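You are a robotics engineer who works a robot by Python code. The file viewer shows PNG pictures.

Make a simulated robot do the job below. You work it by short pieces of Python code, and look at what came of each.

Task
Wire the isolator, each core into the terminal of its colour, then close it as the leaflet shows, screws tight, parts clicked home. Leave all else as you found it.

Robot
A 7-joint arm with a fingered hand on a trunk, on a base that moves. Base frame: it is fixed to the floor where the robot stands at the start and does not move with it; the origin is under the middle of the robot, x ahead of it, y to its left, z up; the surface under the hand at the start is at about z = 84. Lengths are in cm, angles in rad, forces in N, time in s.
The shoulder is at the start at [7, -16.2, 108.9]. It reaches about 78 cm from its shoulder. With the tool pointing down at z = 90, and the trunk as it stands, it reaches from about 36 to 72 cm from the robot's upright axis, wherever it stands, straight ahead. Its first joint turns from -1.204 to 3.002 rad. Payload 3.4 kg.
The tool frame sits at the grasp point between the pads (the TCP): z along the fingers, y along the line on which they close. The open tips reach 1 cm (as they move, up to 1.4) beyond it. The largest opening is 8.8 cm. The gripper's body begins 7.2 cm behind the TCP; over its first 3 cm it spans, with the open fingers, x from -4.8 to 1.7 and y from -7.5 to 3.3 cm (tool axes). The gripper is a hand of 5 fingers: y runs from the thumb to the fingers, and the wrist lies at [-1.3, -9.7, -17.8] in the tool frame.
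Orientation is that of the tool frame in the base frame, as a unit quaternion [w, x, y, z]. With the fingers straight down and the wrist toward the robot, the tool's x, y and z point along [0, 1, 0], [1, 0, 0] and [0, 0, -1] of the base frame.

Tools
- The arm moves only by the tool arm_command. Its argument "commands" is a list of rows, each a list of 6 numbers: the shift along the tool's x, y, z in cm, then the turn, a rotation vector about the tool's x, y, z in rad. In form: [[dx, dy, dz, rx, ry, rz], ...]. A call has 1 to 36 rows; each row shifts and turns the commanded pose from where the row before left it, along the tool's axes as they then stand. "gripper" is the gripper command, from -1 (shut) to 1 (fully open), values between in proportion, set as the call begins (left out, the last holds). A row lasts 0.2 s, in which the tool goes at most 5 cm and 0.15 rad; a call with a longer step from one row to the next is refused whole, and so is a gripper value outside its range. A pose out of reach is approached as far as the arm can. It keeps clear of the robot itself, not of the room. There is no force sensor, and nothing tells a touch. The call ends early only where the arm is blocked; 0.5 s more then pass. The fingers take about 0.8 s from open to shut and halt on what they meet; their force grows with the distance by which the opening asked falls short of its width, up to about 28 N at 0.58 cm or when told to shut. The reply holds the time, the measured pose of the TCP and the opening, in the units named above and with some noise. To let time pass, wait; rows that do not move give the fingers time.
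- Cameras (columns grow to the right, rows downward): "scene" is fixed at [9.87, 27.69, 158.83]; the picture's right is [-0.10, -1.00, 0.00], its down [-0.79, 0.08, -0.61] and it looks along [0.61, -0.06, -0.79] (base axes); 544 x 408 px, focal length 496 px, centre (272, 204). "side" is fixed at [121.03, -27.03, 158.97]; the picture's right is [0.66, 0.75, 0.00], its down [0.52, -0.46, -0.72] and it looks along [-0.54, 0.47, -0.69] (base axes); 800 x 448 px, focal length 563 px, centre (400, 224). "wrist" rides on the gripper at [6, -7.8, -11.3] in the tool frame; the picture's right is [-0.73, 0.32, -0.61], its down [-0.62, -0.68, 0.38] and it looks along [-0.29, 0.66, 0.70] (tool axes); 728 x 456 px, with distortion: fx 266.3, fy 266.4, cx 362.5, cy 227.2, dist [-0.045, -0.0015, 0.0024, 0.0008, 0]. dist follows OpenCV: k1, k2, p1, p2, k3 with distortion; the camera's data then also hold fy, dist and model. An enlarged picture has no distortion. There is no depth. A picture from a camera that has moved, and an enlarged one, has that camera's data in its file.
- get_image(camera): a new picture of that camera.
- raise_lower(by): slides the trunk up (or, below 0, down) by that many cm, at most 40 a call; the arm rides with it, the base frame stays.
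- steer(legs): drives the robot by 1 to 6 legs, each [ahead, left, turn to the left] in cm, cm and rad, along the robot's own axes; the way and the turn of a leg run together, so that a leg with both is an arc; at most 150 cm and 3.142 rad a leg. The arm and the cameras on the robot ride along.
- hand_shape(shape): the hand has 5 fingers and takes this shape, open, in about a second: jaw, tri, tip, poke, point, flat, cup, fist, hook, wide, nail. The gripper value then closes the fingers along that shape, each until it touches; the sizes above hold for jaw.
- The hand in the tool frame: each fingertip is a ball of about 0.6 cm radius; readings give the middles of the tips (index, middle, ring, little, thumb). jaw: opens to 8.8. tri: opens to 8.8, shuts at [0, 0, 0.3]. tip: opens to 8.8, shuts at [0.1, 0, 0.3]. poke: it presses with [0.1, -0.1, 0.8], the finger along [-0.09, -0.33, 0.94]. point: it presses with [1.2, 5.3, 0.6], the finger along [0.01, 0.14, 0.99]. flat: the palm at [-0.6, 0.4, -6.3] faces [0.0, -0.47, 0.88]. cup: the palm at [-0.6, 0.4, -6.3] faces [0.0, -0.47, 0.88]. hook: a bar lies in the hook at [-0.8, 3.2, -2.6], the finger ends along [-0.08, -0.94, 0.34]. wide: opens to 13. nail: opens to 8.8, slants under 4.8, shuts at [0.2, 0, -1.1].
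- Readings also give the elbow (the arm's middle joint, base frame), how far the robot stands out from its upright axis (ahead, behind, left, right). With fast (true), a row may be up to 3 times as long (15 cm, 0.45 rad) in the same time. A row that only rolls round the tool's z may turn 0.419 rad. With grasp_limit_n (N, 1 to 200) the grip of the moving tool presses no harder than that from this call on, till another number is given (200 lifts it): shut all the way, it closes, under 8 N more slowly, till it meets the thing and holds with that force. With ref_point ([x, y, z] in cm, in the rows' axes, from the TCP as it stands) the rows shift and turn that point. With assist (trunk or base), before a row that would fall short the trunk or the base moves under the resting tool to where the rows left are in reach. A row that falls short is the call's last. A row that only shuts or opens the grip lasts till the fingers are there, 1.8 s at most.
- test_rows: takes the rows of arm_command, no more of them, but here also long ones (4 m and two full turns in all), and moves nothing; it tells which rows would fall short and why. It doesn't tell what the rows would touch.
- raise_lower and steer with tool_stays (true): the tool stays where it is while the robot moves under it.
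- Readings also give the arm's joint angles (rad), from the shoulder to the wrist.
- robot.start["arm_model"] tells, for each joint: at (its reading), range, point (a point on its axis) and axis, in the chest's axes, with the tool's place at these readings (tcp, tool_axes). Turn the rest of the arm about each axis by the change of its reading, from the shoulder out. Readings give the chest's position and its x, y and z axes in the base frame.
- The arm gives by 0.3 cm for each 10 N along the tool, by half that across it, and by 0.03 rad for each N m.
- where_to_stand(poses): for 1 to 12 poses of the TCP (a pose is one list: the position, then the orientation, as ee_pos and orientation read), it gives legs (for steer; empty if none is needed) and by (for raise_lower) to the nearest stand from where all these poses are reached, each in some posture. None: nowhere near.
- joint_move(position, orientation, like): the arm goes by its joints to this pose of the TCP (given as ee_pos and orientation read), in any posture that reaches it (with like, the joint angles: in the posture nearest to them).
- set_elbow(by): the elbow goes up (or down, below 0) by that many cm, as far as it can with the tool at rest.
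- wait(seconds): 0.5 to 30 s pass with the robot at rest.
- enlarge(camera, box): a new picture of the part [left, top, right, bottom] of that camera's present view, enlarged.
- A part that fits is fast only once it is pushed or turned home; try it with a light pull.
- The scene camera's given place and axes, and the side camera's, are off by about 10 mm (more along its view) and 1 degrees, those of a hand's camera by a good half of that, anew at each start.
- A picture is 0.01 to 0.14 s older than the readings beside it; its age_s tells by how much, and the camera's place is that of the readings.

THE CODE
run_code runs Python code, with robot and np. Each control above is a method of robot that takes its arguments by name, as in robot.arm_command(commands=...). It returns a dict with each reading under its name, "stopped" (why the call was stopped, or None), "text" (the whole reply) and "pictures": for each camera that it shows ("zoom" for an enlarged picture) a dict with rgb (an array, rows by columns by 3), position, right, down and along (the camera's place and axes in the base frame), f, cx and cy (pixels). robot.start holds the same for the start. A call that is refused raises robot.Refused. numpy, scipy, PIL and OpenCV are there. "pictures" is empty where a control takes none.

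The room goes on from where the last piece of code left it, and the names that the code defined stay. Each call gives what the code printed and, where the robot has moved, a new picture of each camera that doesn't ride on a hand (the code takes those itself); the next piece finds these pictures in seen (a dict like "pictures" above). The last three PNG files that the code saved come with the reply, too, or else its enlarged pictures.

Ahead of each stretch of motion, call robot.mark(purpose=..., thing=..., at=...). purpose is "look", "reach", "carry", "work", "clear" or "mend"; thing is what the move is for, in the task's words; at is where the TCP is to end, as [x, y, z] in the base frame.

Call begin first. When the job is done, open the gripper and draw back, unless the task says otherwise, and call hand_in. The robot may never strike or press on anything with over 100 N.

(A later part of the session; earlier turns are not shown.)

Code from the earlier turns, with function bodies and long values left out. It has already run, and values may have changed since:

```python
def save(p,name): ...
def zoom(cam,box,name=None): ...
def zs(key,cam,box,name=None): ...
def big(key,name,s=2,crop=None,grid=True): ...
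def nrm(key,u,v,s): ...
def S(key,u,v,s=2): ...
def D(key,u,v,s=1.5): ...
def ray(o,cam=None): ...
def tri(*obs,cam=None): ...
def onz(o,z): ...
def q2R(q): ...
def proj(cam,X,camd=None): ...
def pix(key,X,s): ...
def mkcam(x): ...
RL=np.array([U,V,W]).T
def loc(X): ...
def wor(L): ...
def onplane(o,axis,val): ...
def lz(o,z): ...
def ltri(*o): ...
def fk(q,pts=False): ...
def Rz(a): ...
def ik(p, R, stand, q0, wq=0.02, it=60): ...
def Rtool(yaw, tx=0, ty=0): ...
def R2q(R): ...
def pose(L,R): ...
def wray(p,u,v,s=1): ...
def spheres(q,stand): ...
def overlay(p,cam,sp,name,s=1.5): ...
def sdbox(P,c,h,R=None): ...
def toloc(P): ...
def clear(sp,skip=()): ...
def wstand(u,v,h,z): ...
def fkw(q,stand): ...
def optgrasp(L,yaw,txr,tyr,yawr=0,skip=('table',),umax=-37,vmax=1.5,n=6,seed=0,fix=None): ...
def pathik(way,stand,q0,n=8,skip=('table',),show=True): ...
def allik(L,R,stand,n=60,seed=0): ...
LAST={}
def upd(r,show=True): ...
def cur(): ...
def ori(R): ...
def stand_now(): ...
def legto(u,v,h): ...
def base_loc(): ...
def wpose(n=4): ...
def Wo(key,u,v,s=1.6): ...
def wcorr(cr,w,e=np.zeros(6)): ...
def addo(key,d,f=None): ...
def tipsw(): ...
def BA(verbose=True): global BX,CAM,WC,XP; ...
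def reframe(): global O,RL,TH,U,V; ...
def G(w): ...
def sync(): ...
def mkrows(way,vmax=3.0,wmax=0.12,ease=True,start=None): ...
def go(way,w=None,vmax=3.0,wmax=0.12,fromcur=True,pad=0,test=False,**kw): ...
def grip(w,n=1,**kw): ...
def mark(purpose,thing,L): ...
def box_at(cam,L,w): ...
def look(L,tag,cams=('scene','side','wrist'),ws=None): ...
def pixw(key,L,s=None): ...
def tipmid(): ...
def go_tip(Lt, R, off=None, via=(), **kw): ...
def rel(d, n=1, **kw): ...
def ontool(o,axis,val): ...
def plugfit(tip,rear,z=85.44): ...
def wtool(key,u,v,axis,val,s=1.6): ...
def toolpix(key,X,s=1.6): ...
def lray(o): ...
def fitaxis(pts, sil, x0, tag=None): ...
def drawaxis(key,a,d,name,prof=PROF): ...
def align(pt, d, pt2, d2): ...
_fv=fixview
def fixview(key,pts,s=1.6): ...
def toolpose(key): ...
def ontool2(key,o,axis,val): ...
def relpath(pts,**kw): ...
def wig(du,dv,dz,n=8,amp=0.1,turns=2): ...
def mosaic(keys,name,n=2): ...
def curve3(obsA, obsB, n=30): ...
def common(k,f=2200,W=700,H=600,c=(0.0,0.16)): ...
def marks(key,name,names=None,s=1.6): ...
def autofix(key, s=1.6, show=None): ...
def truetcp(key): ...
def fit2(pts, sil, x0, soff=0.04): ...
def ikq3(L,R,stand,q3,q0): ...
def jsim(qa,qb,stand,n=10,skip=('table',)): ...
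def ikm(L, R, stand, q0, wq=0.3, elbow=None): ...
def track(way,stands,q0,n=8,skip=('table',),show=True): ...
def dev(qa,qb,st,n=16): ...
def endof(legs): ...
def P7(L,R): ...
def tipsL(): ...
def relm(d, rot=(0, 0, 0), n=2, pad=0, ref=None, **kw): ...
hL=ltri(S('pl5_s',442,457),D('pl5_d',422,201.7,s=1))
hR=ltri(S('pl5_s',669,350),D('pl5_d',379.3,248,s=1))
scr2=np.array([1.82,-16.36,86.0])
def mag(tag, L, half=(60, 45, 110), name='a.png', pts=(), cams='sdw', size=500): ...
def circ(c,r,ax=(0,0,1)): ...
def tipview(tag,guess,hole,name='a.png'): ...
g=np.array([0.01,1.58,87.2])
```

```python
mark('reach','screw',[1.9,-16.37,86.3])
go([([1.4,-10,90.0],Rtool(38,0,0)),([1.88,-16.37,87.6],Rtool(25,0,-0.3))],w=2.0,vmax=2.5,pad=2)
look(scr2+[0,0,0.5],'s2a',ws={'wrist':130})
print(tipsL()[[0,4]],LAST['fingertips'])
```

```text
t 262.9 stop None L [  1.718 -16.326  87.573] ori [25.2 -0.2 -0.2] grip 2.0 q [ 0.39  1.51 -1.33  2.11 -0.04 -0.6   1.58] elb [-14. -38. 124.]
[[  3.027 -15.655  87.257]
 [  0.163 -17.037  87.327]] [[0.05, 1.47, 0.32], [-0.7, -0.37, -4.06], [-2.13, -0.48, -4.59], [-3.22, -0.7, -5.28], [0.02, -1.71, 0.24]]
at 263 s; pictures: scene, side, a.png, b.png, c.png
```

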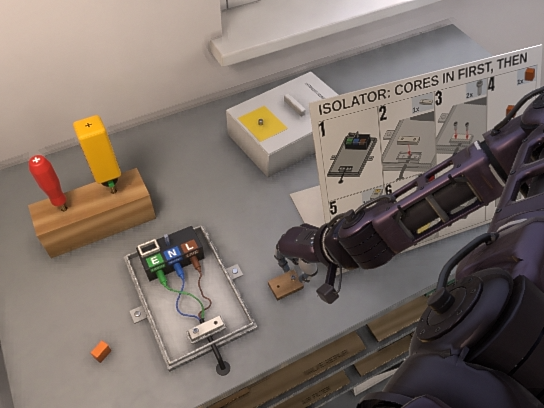

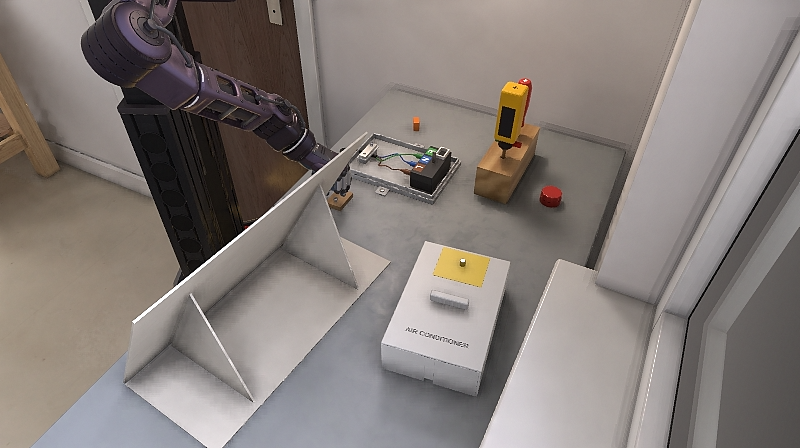

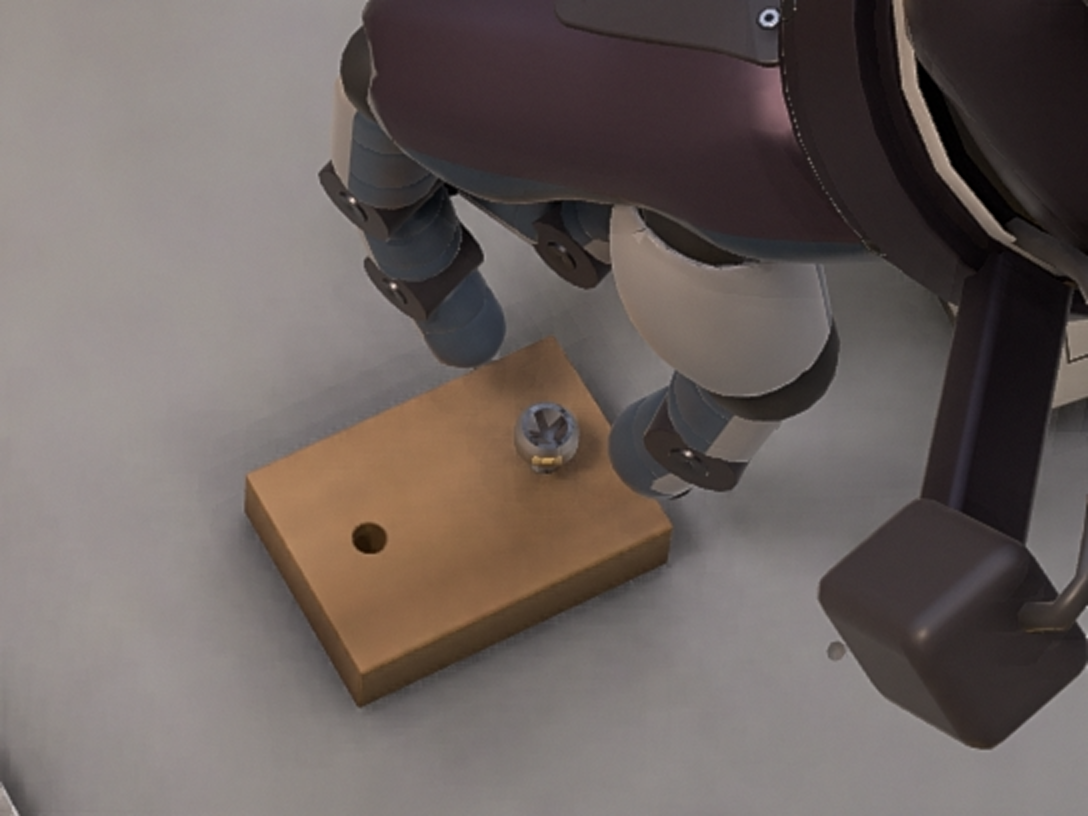

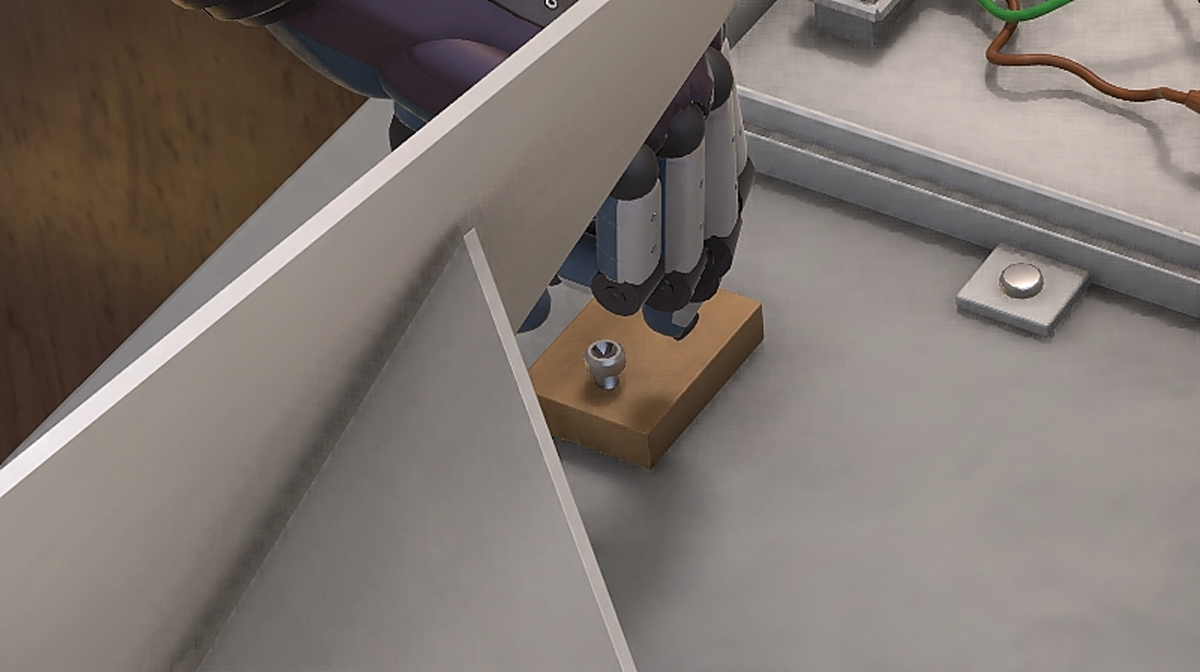

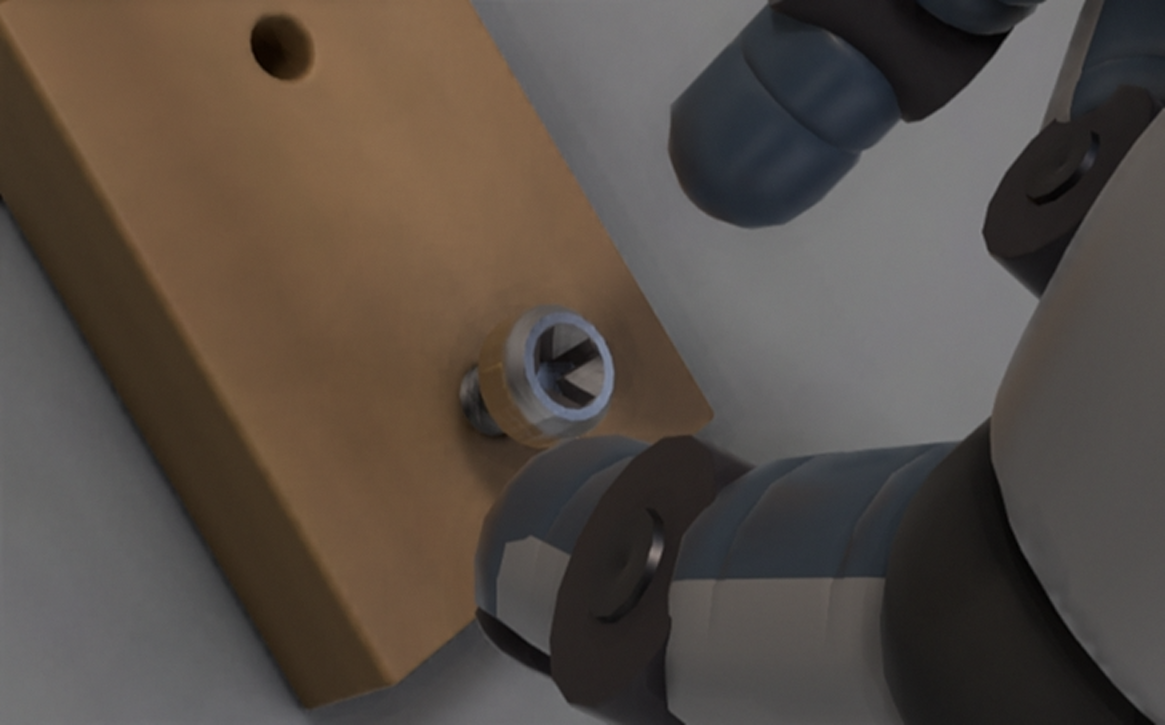

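```python
a=ltri(S('s2a_s',546,425),D('s2a_d',604,350));print('top',a)
XP['scr2']=wor(a[0]);XP['wh1']=wor([1.802,-13.6,85.37])
_fv('s2a_w',{'scr2':(569,366),'wh1':(283,46)},1.6)
i2=ltri(S('s2a_s',465,326),D('s2a_d',668,311),Wo('s2a_w',755,142));t2=ltri(S('s2a_s',657,451),D('s2a_d',523,305),Wo('s2a_w',593,553));m=(i2[0]+t2[0])/2;print(i2,t2,m)
e=np.array([a[0][0],a[0][1],86.07])-m;print(e,truetcp('s2a_w'))
relm(e,n=3,pad=1)
look(scr2+[0,0,0.5],'s2b',ws={'wrist':130})
```

```text
top (array([  1.803, -16.386,  86.274]), np.float64(0.012))
view fix [-0.022 -0.052 -0.01 ] res [ 0.3  0.1 -0.3  0.2]
(array([  3.147, -15.761,  87.452]), np.float64(0.01)) (array([  0.243, -17.125,  87.514]), np.float64(0.049)) [  1.695 -16.443  87.483]
[ 0.108  0.057 -1.413] [  1.872 -16.429  87.702]
t 263.9 stop None L [  1.853 -16.338  86.253] ori [25.2 -0.2 -0.2] grip 2.0 q [ 0.37  1.47 -1.34  2.06 -0.08 -0.59  1.6 ] elb [-14. -38. 123.]
at 264 s; pictures: scene, side, a.png, b.png, c.png
```

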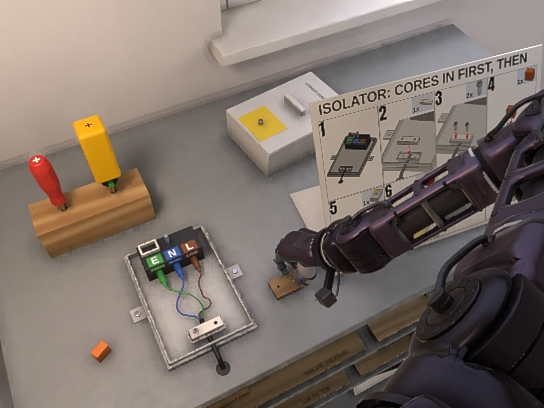

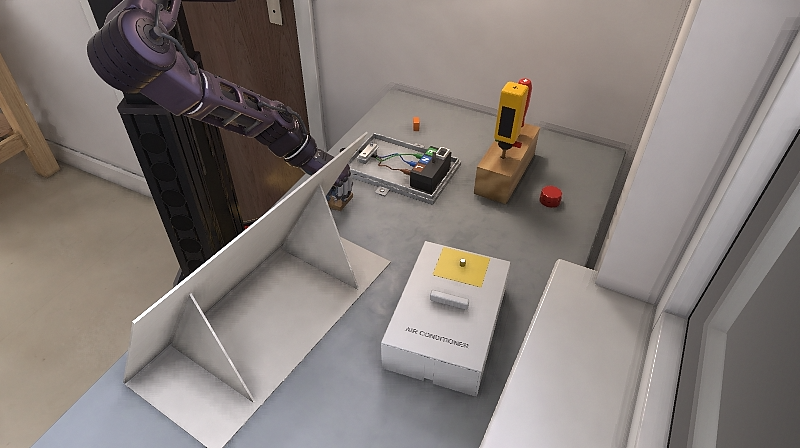

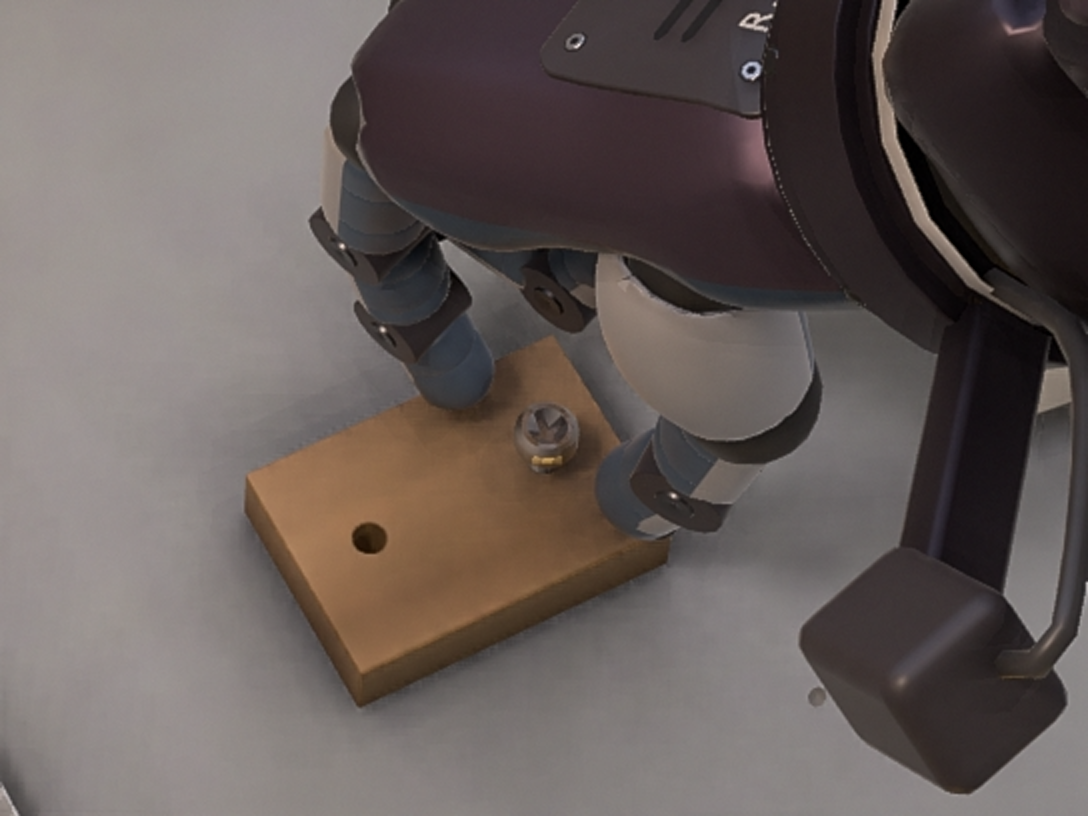

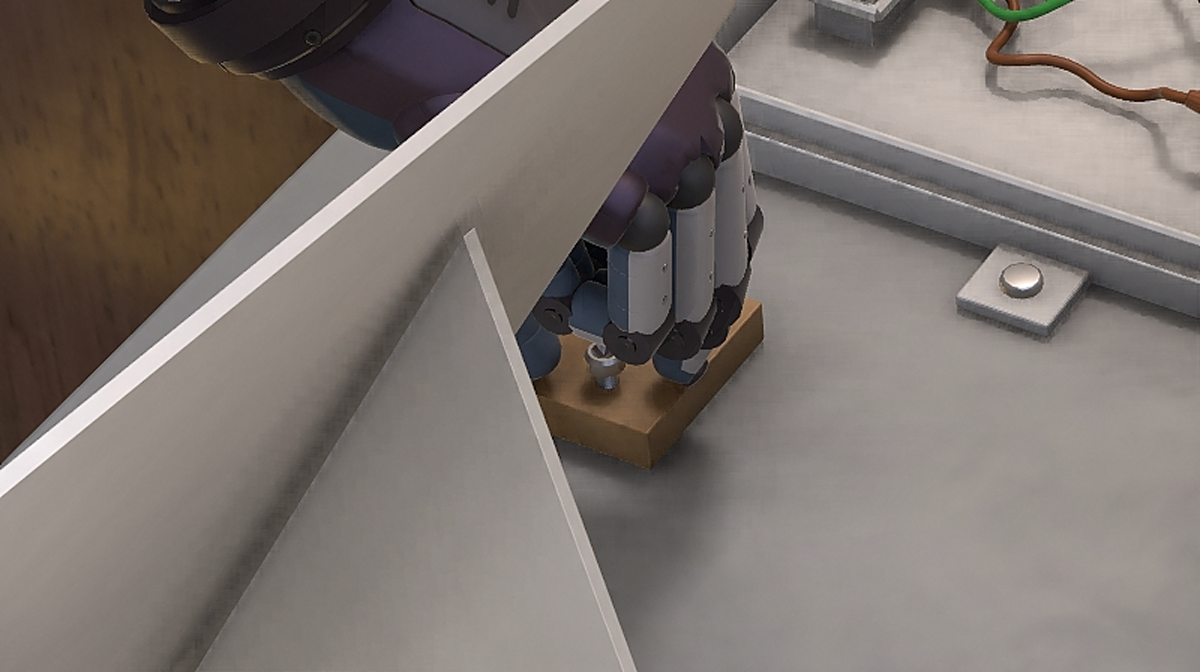

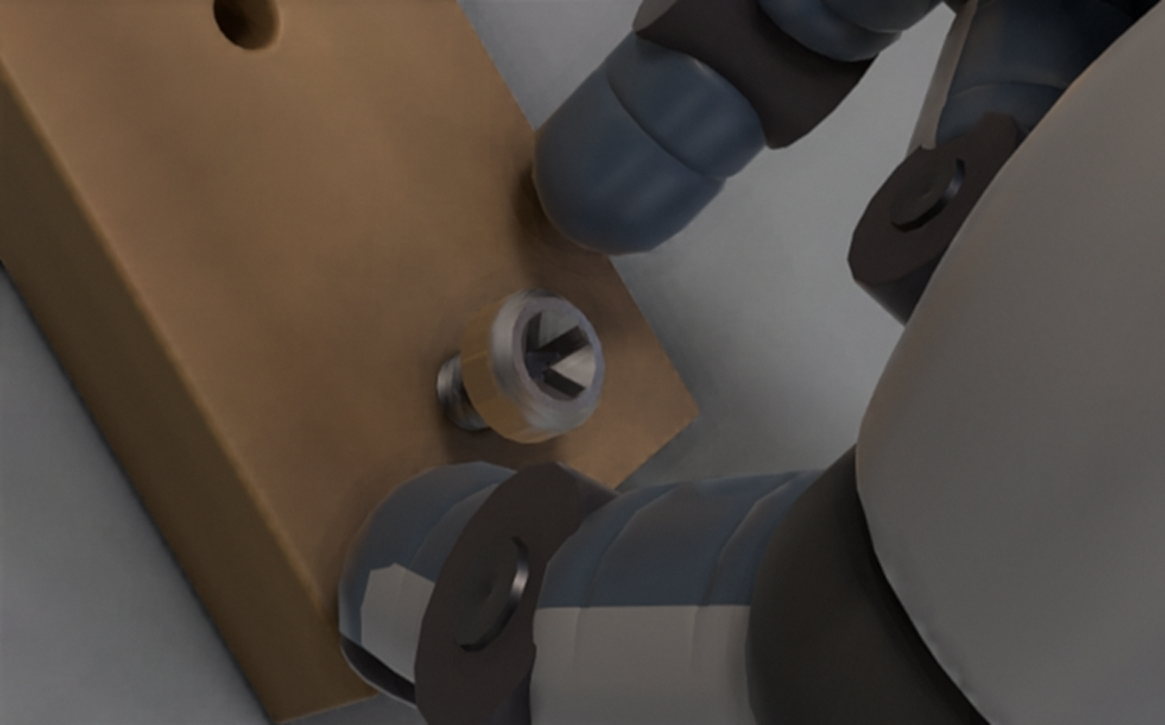

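```python
_fv('s2b_w',{'scr2':(558,354),'wh1':(247,13)},1.6)
i2=ltri(S('s2b_s',453,368),D('s2b_d',678,360),Wo('s2b_w',619,169));t2=ltri(S('s2b_s',644,490),D('s2b_d',532,353),Wo('s2b_w',457,579));m=(i2[0]+t2[0])/2;print(i2,t2,m)
e=np.array([a[0][0],a[0][1],86.07])-m;print(e,truetcp('s2b_w'))
if np.abs(e).max()<0.1:
    grip(0.2,grasp_limit_n=5)
    look(scr2+[0,0,0.5],'s2c',ws={'wrist':130})
```

```text
view fix [-0.055 -0.112 -0.023] res [ 0.6  0.4 -0.6  0.3]
(array([  3.285, -15.717,  86.06 ]), np.float64(0.022)) (array([  0.36 , -17.091,  86.163]), np.float64(0.043)) [  1.822 -16.404  86.111]
[-0.02   0.017 -0.041] [  2.017 -16.374  86.301]
t 265.5 stop None L [  1.885 -16.34   86.273] ori [25.2 -0.1 -0.3] grip 0.47 q [ 0.37  1.47 -1.34  2.06 -0.08 -0.59  1.6 ] elb [-14. -38. 123.]
tips [[2.47, -15.86, 85.85], [0.98, -16.8, 86.09]] [0.19, 0.73, 0.42] [-0.03, -1.01, 0.18]
at 265 s; pictures: scene, side, a.png, b.png, c.png
```

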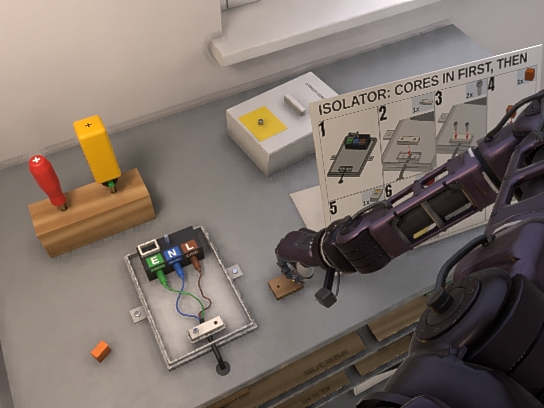

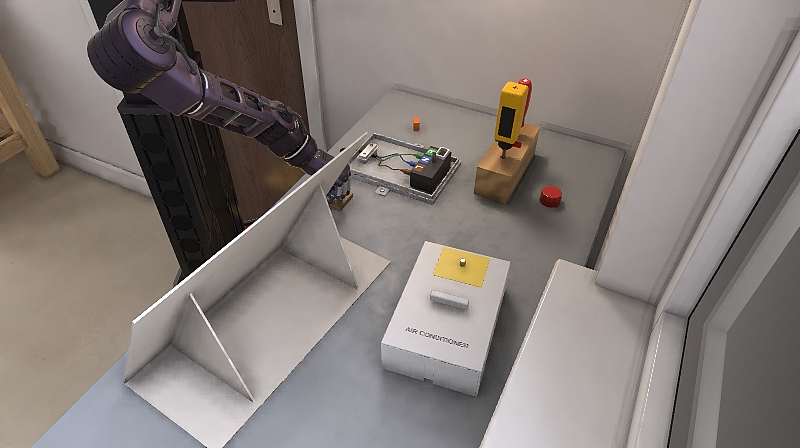

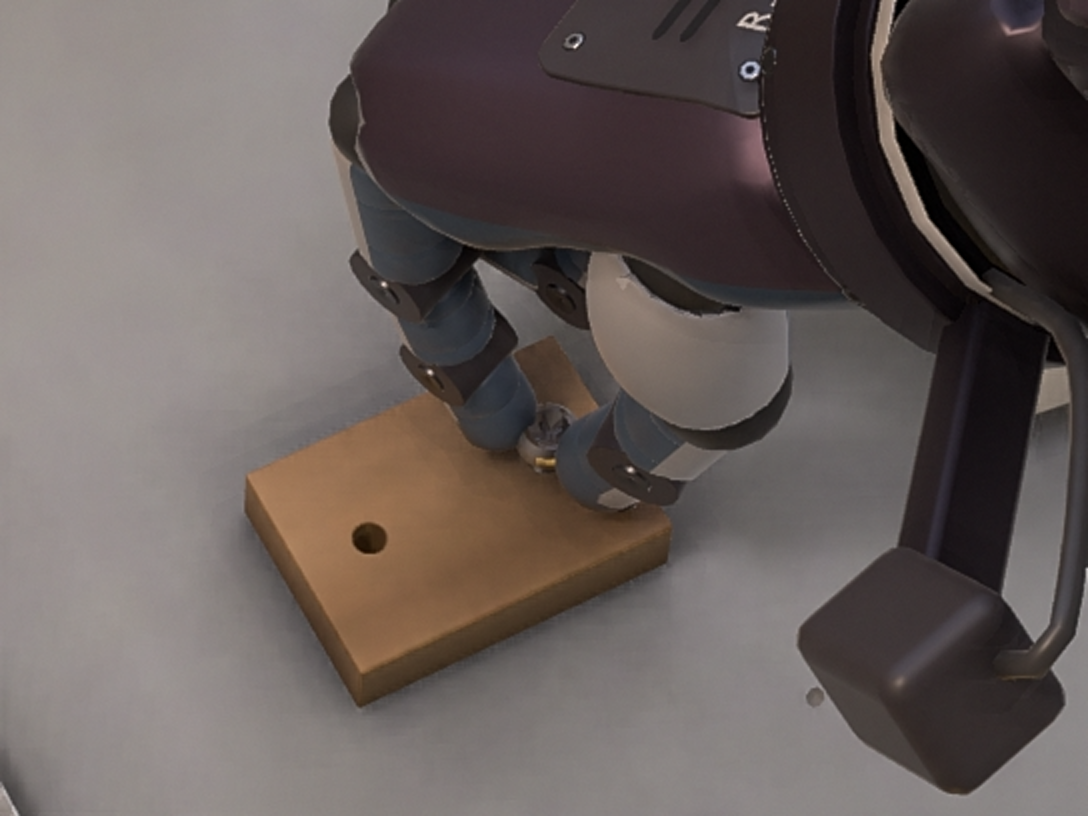

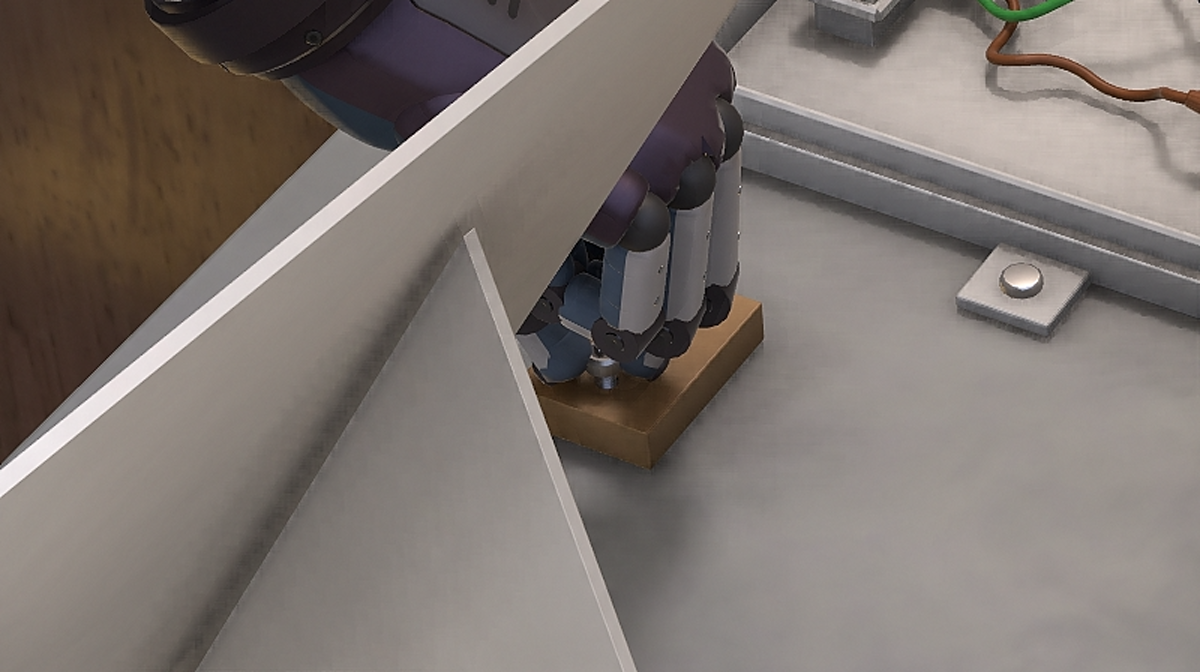

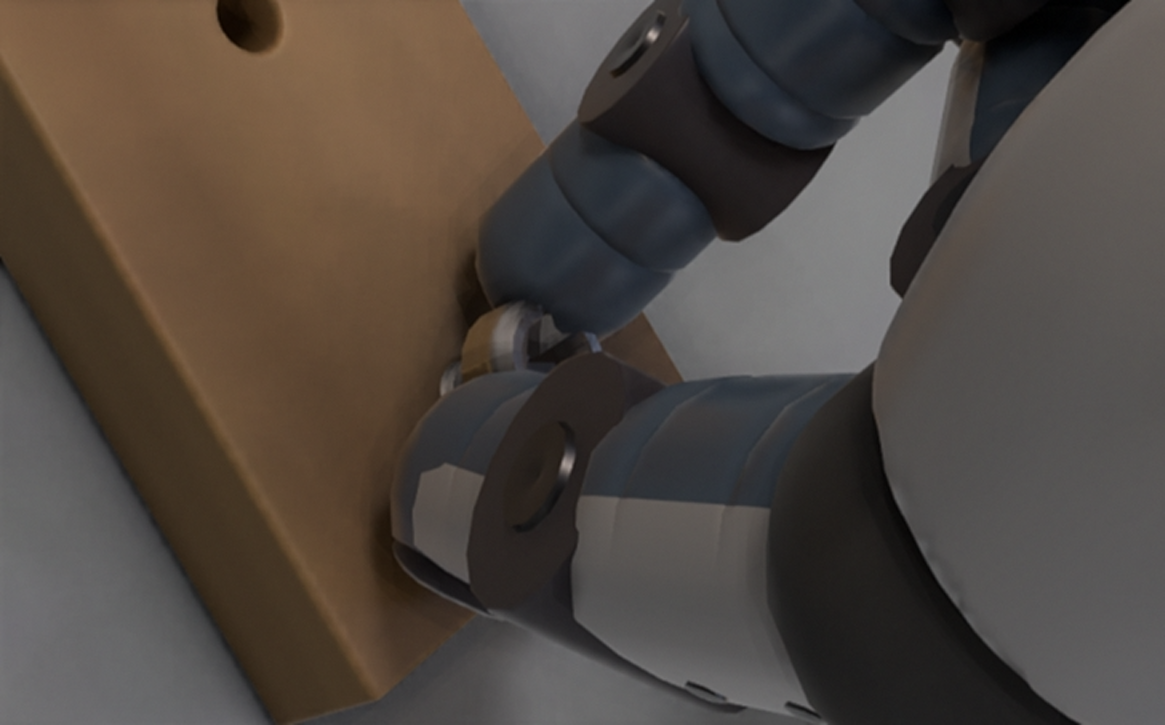

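```python
mark('carry','screw',[0.06,-1.62,87.7])
relpath([[0,0,0.3],[0,0,0.7],[0,0,1.2],[0,0,1.8],[0,0,2.3]])
look(scr2+[0,0,1.5],'s2d',ws={'wrist':130})
print(LAST['fingertips'])
```

```text
t 266.9 stop None L [  2.028 -16.28   88.623] ori [25.3 -0.2 -0.2] grip 0.47 q [ 0.4   1.52 -1.32  2.13  0.   -0.6   1.55] elb [-14. -39. 125.]
[[0.21, 0.51, 0.35], [-0.7, -0.21, -4.71], [-2.05, -0.55, -5.3], [-3.07, -0.52, -5.82], [-0.03, -1.01, 0.18]]
at 267 s; pictures: scene, side, a.png, b.png, c.png
```

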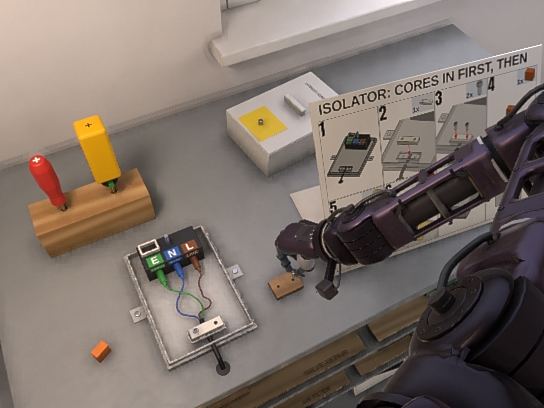

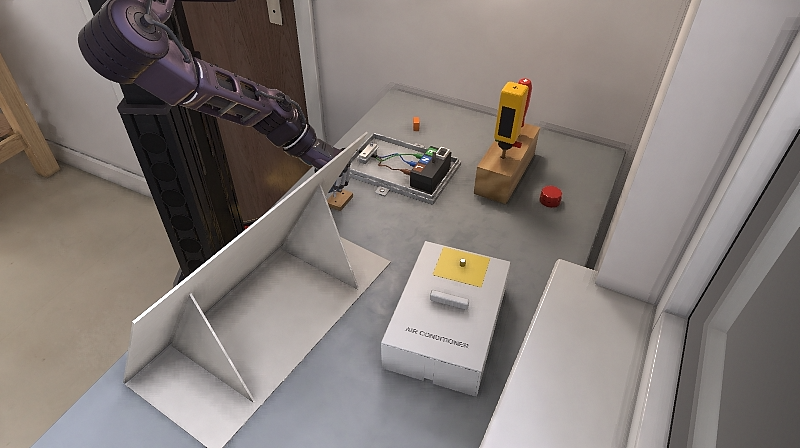

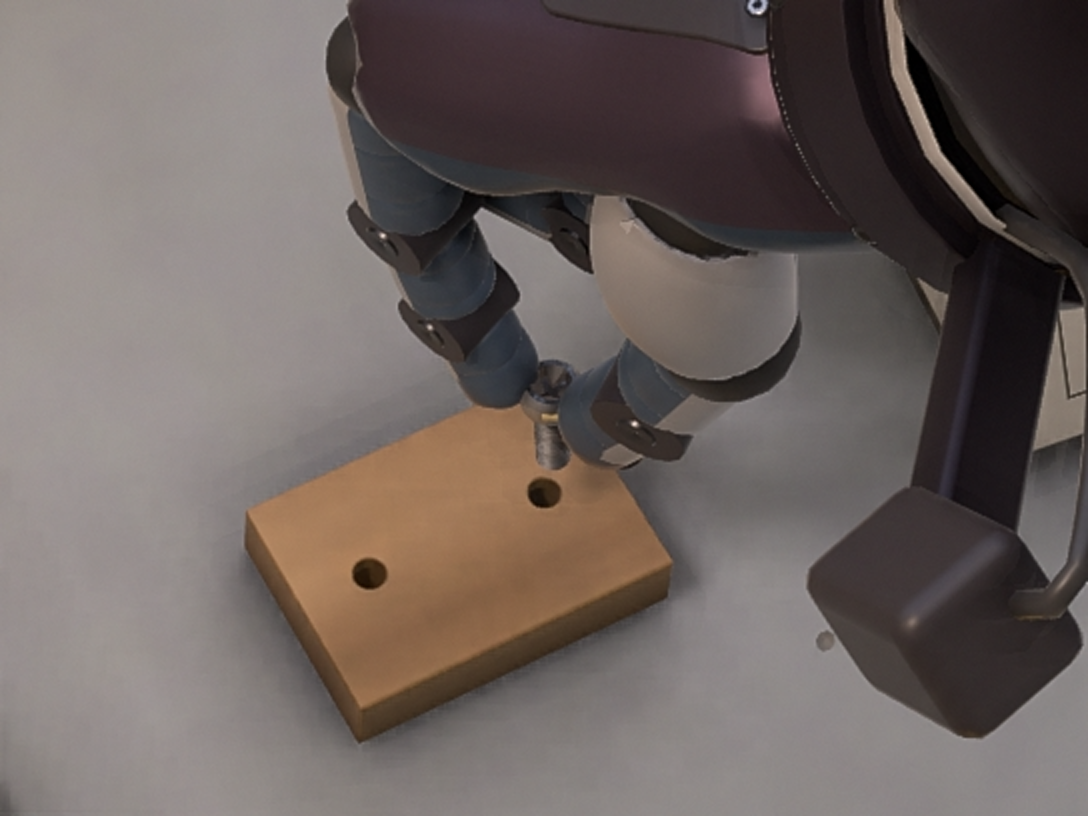

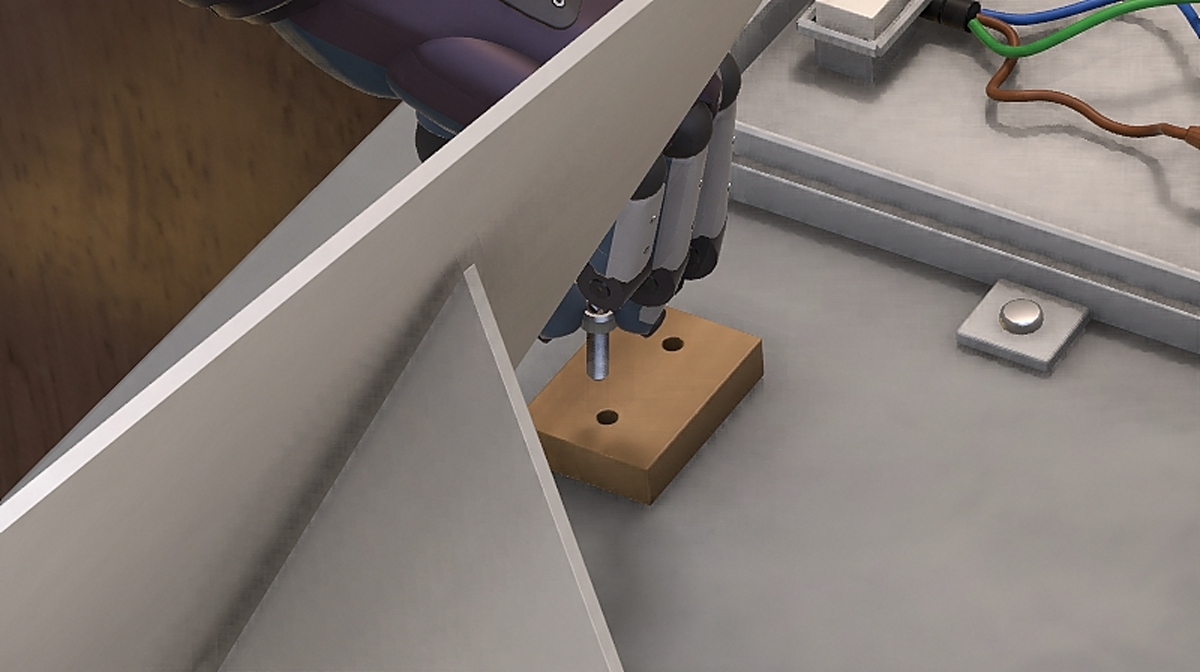

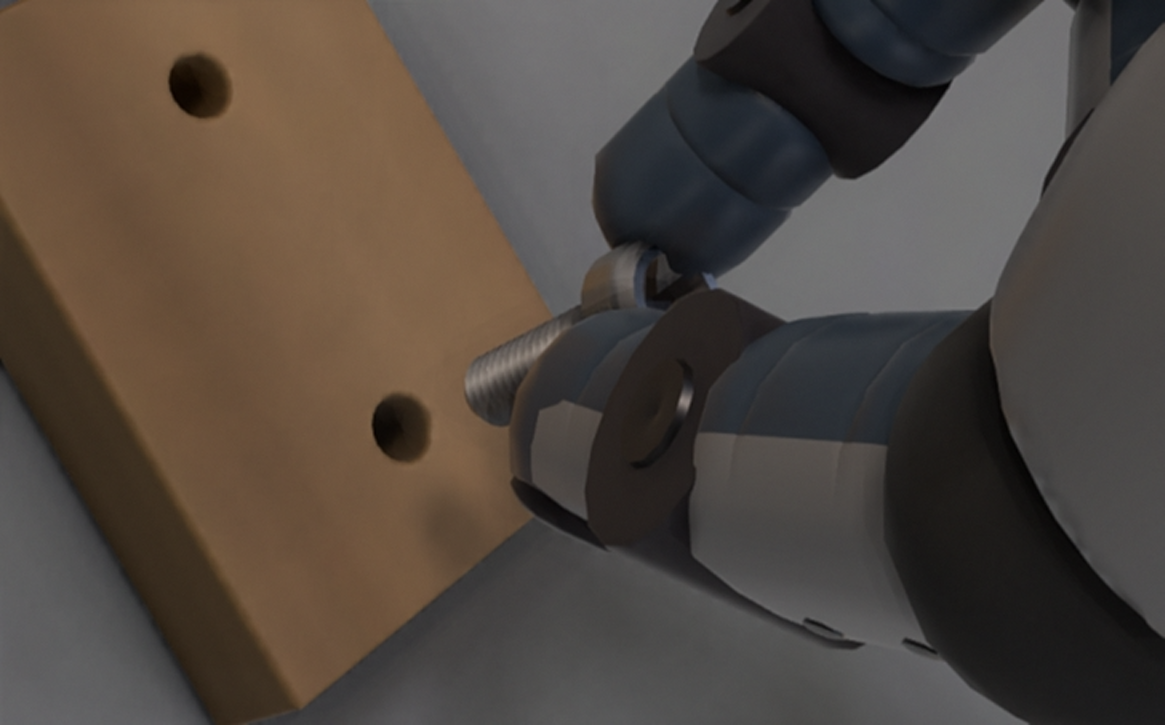

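```python
tp=ltri(S('s2d_s',552,453),D('s2d_d',598,374));hd=ltri(S('s2d_s',552,381),D('s2d_d',598,309));print(tp,hd)
p,R=cur();offs=R.T@(wor(tp[0])-p);axs=R.T@RL@(tp[0]-hd[0]);axs/=np.linalg.norm(axs);print(offs,axs)
tx,ty=np.degrees(axs[1]),-np.degrees(axs[0]);print(tx,ty)
Rp=Rtool(75,tx*0.8,ty*0.8);print(RL.T@Rp@axs)
T=hR[0]+[0.1,0.03,0.55]-RL.T@Rp@offs
go([([1.6,-12.5,90.0],Rtool(35,0,-0.3)),(T+[0,-1,0.5],Rtool(72,tx*0.8,ty*0.8)),(T,Rp,1.0)],vmax=2.5,pad=1)
look(hR[0]+[0,0,1],'s2e',ws={'wrist':130})
```

```text
(array([  1.708, -16.418,  86.609]), np.float64(0.022)) (array([  1.83 , -16.362,  88.473]), np.float64(0.017))
[ 0.018 -0.355  2.013] [ 0.004 -0.075  0.997]
-4.299457411281513 -0.21385604173761127
[-0.005 -0.014 -1.   ]
t 269.6 stop None L [ 0.131 -1.485 89.183] ori [74.7 -3.2 -0.3] grip 0.4 q [ 0.88  1.24 -1.62  2.03  0.87 -0.38  0.18] elb [ -8. -33. 120.]
at 270 s; pictures: scene, side, a.png, b.png, c.png
```

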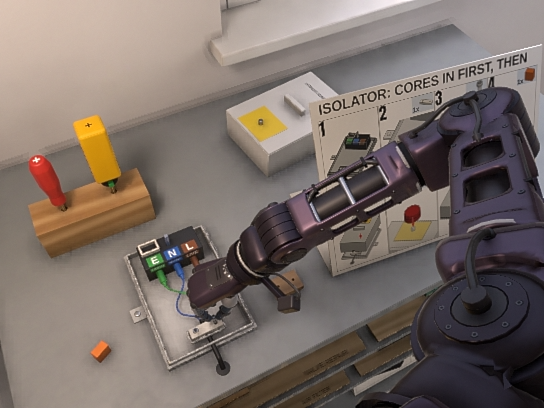

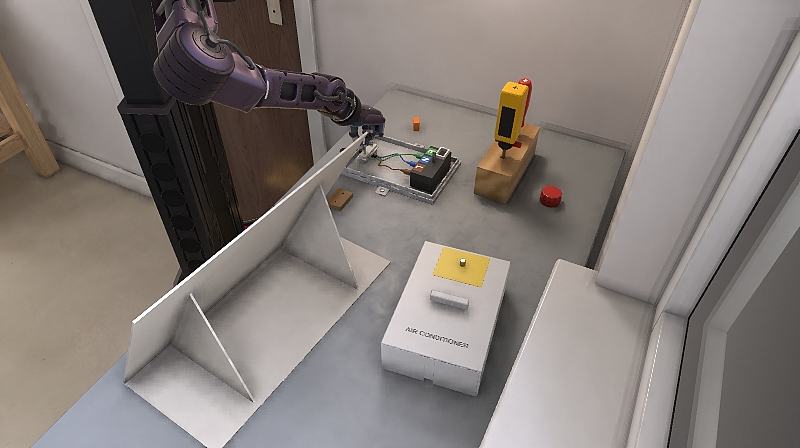

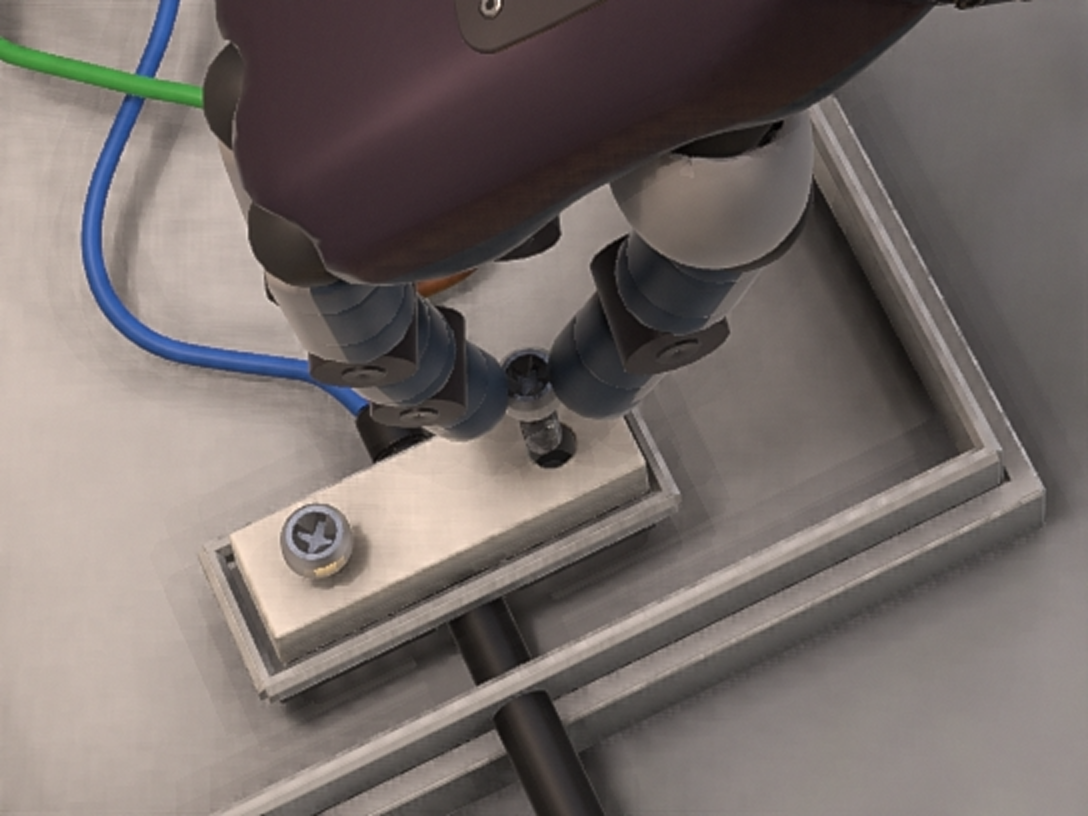

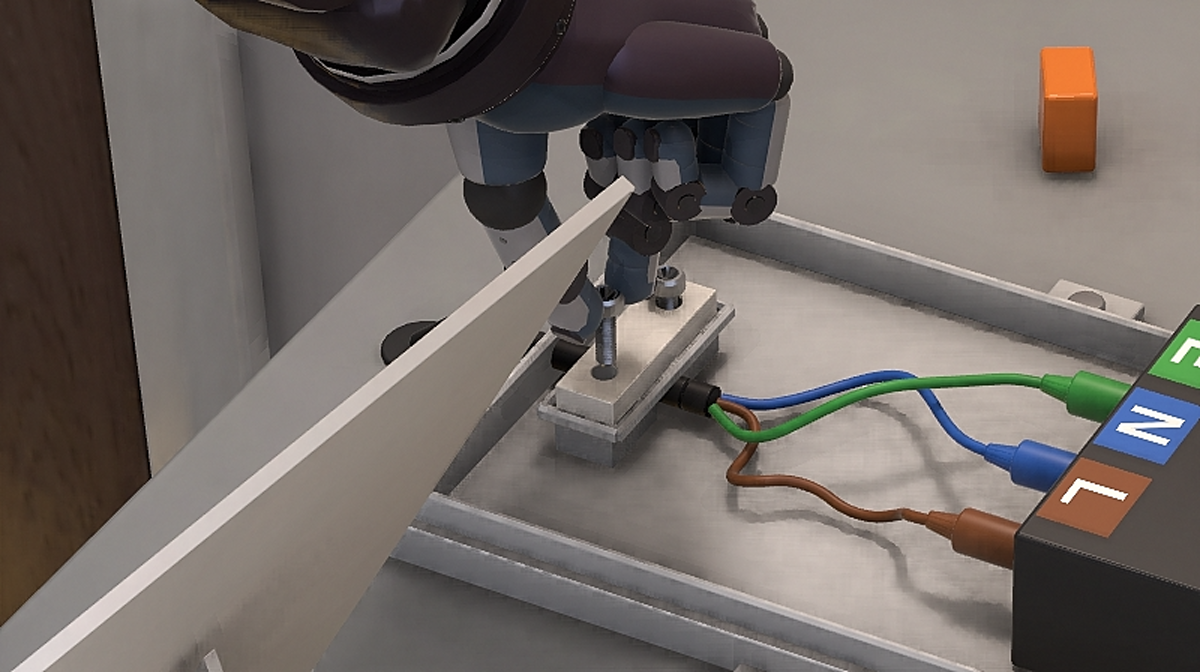

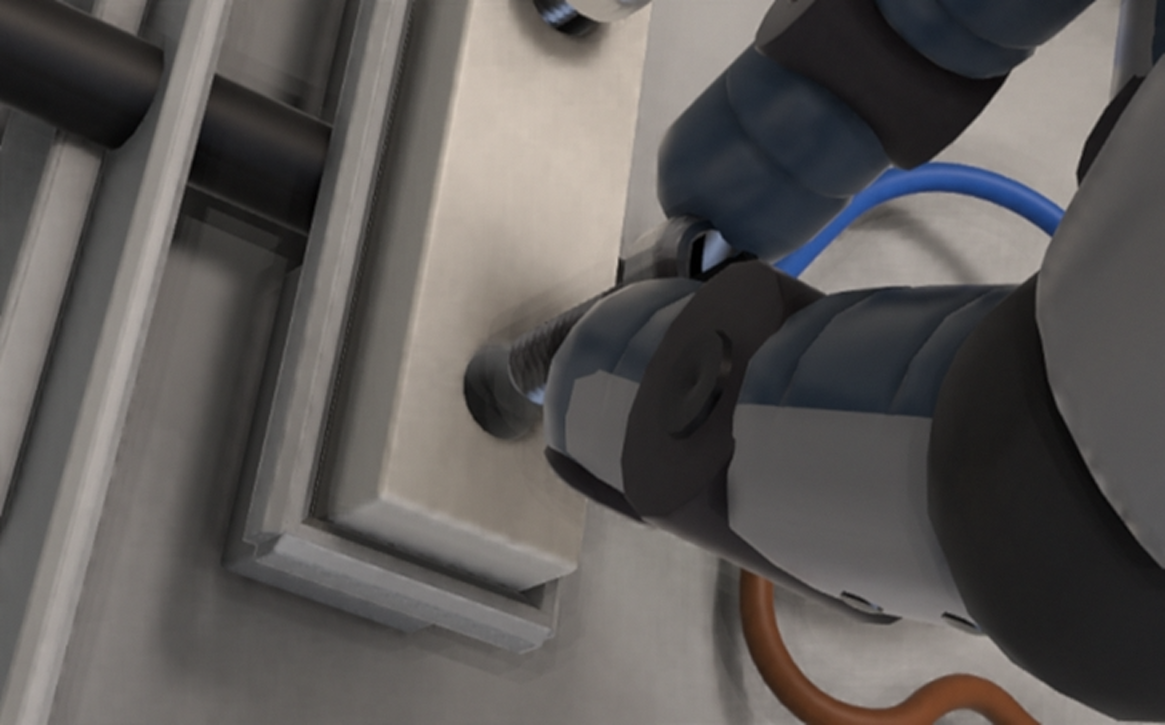

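```python
h=ltri(S('s2e_s',553,444),D('s2e_d',604,372));print('hole',h)
XP['bhR']=wor(h[0]);_fv('s2e_w',{'bhR':(507,388)},1.6)
tp=ltri(S('s2e_s',545,436),D('s2e_d',606,360),Wo('s2e_w',540,368));hd=ltri(S('s2e_s',528,375),D('s2e_d',607,291));print(tp,hd)
tipview('s2e',tp[0],h[0])
```

```text
hole (array([ 0.059, -1.685, 86.806]), np.float64(0.003))
view fix [-0.006 -0.103 -0.056] res [-0.3  0.7]
(array([ 0.085, -1.606, 87.116]), np.float64(0.014)) (array([ 0.102, -1.498, 89.046]), np.float64(0.032))
at 270 s; pictures: a.png
```

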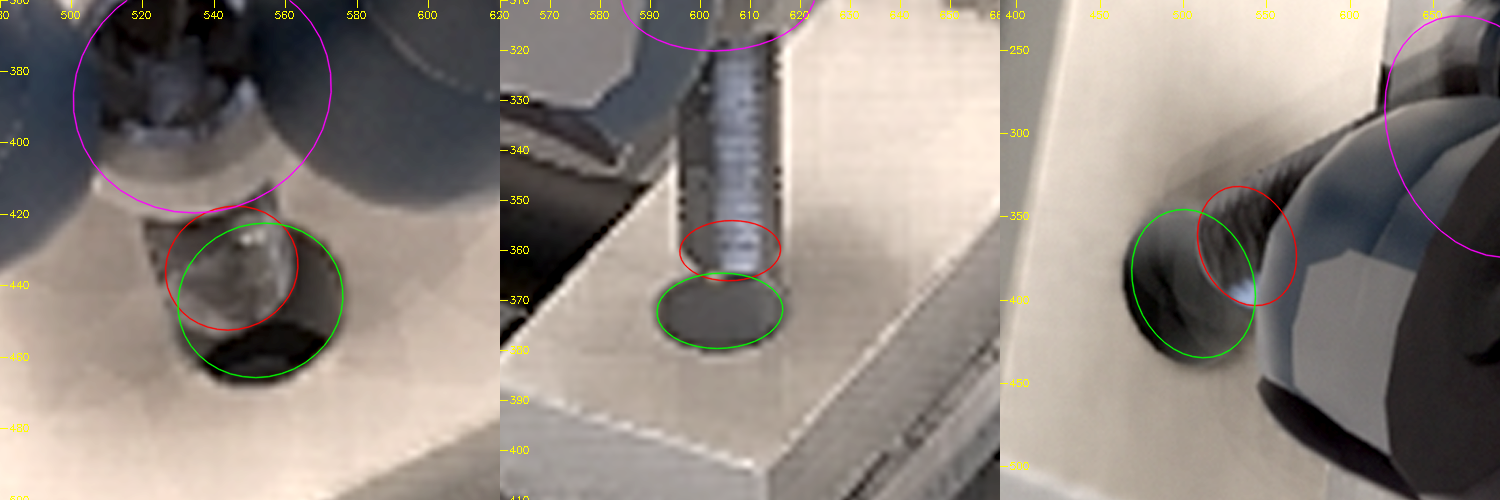

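```python
relm([-0.04,-0.06,-0.2],rot=(2.2,0,0),ref=tp[0],n=1,pad=1)
look(hR[0]+[0,0,1],'s2f',ws={'wrist':130})
tipview('s2f',[0.045,-1.66,86.92],h[0],'d.png')
```

```text
t 271.1 stop None L [ 0.001 -1.486 88.823] ori [74.7 -5.2  0.5] grip 0.24 q [ 0.88  1.25 -1.63  2.02  0.89 -0.31  0.16] elb [ -8. -33. 120.]
at 271 s; pictures: scene, side, b.png, c.png, d.png
```

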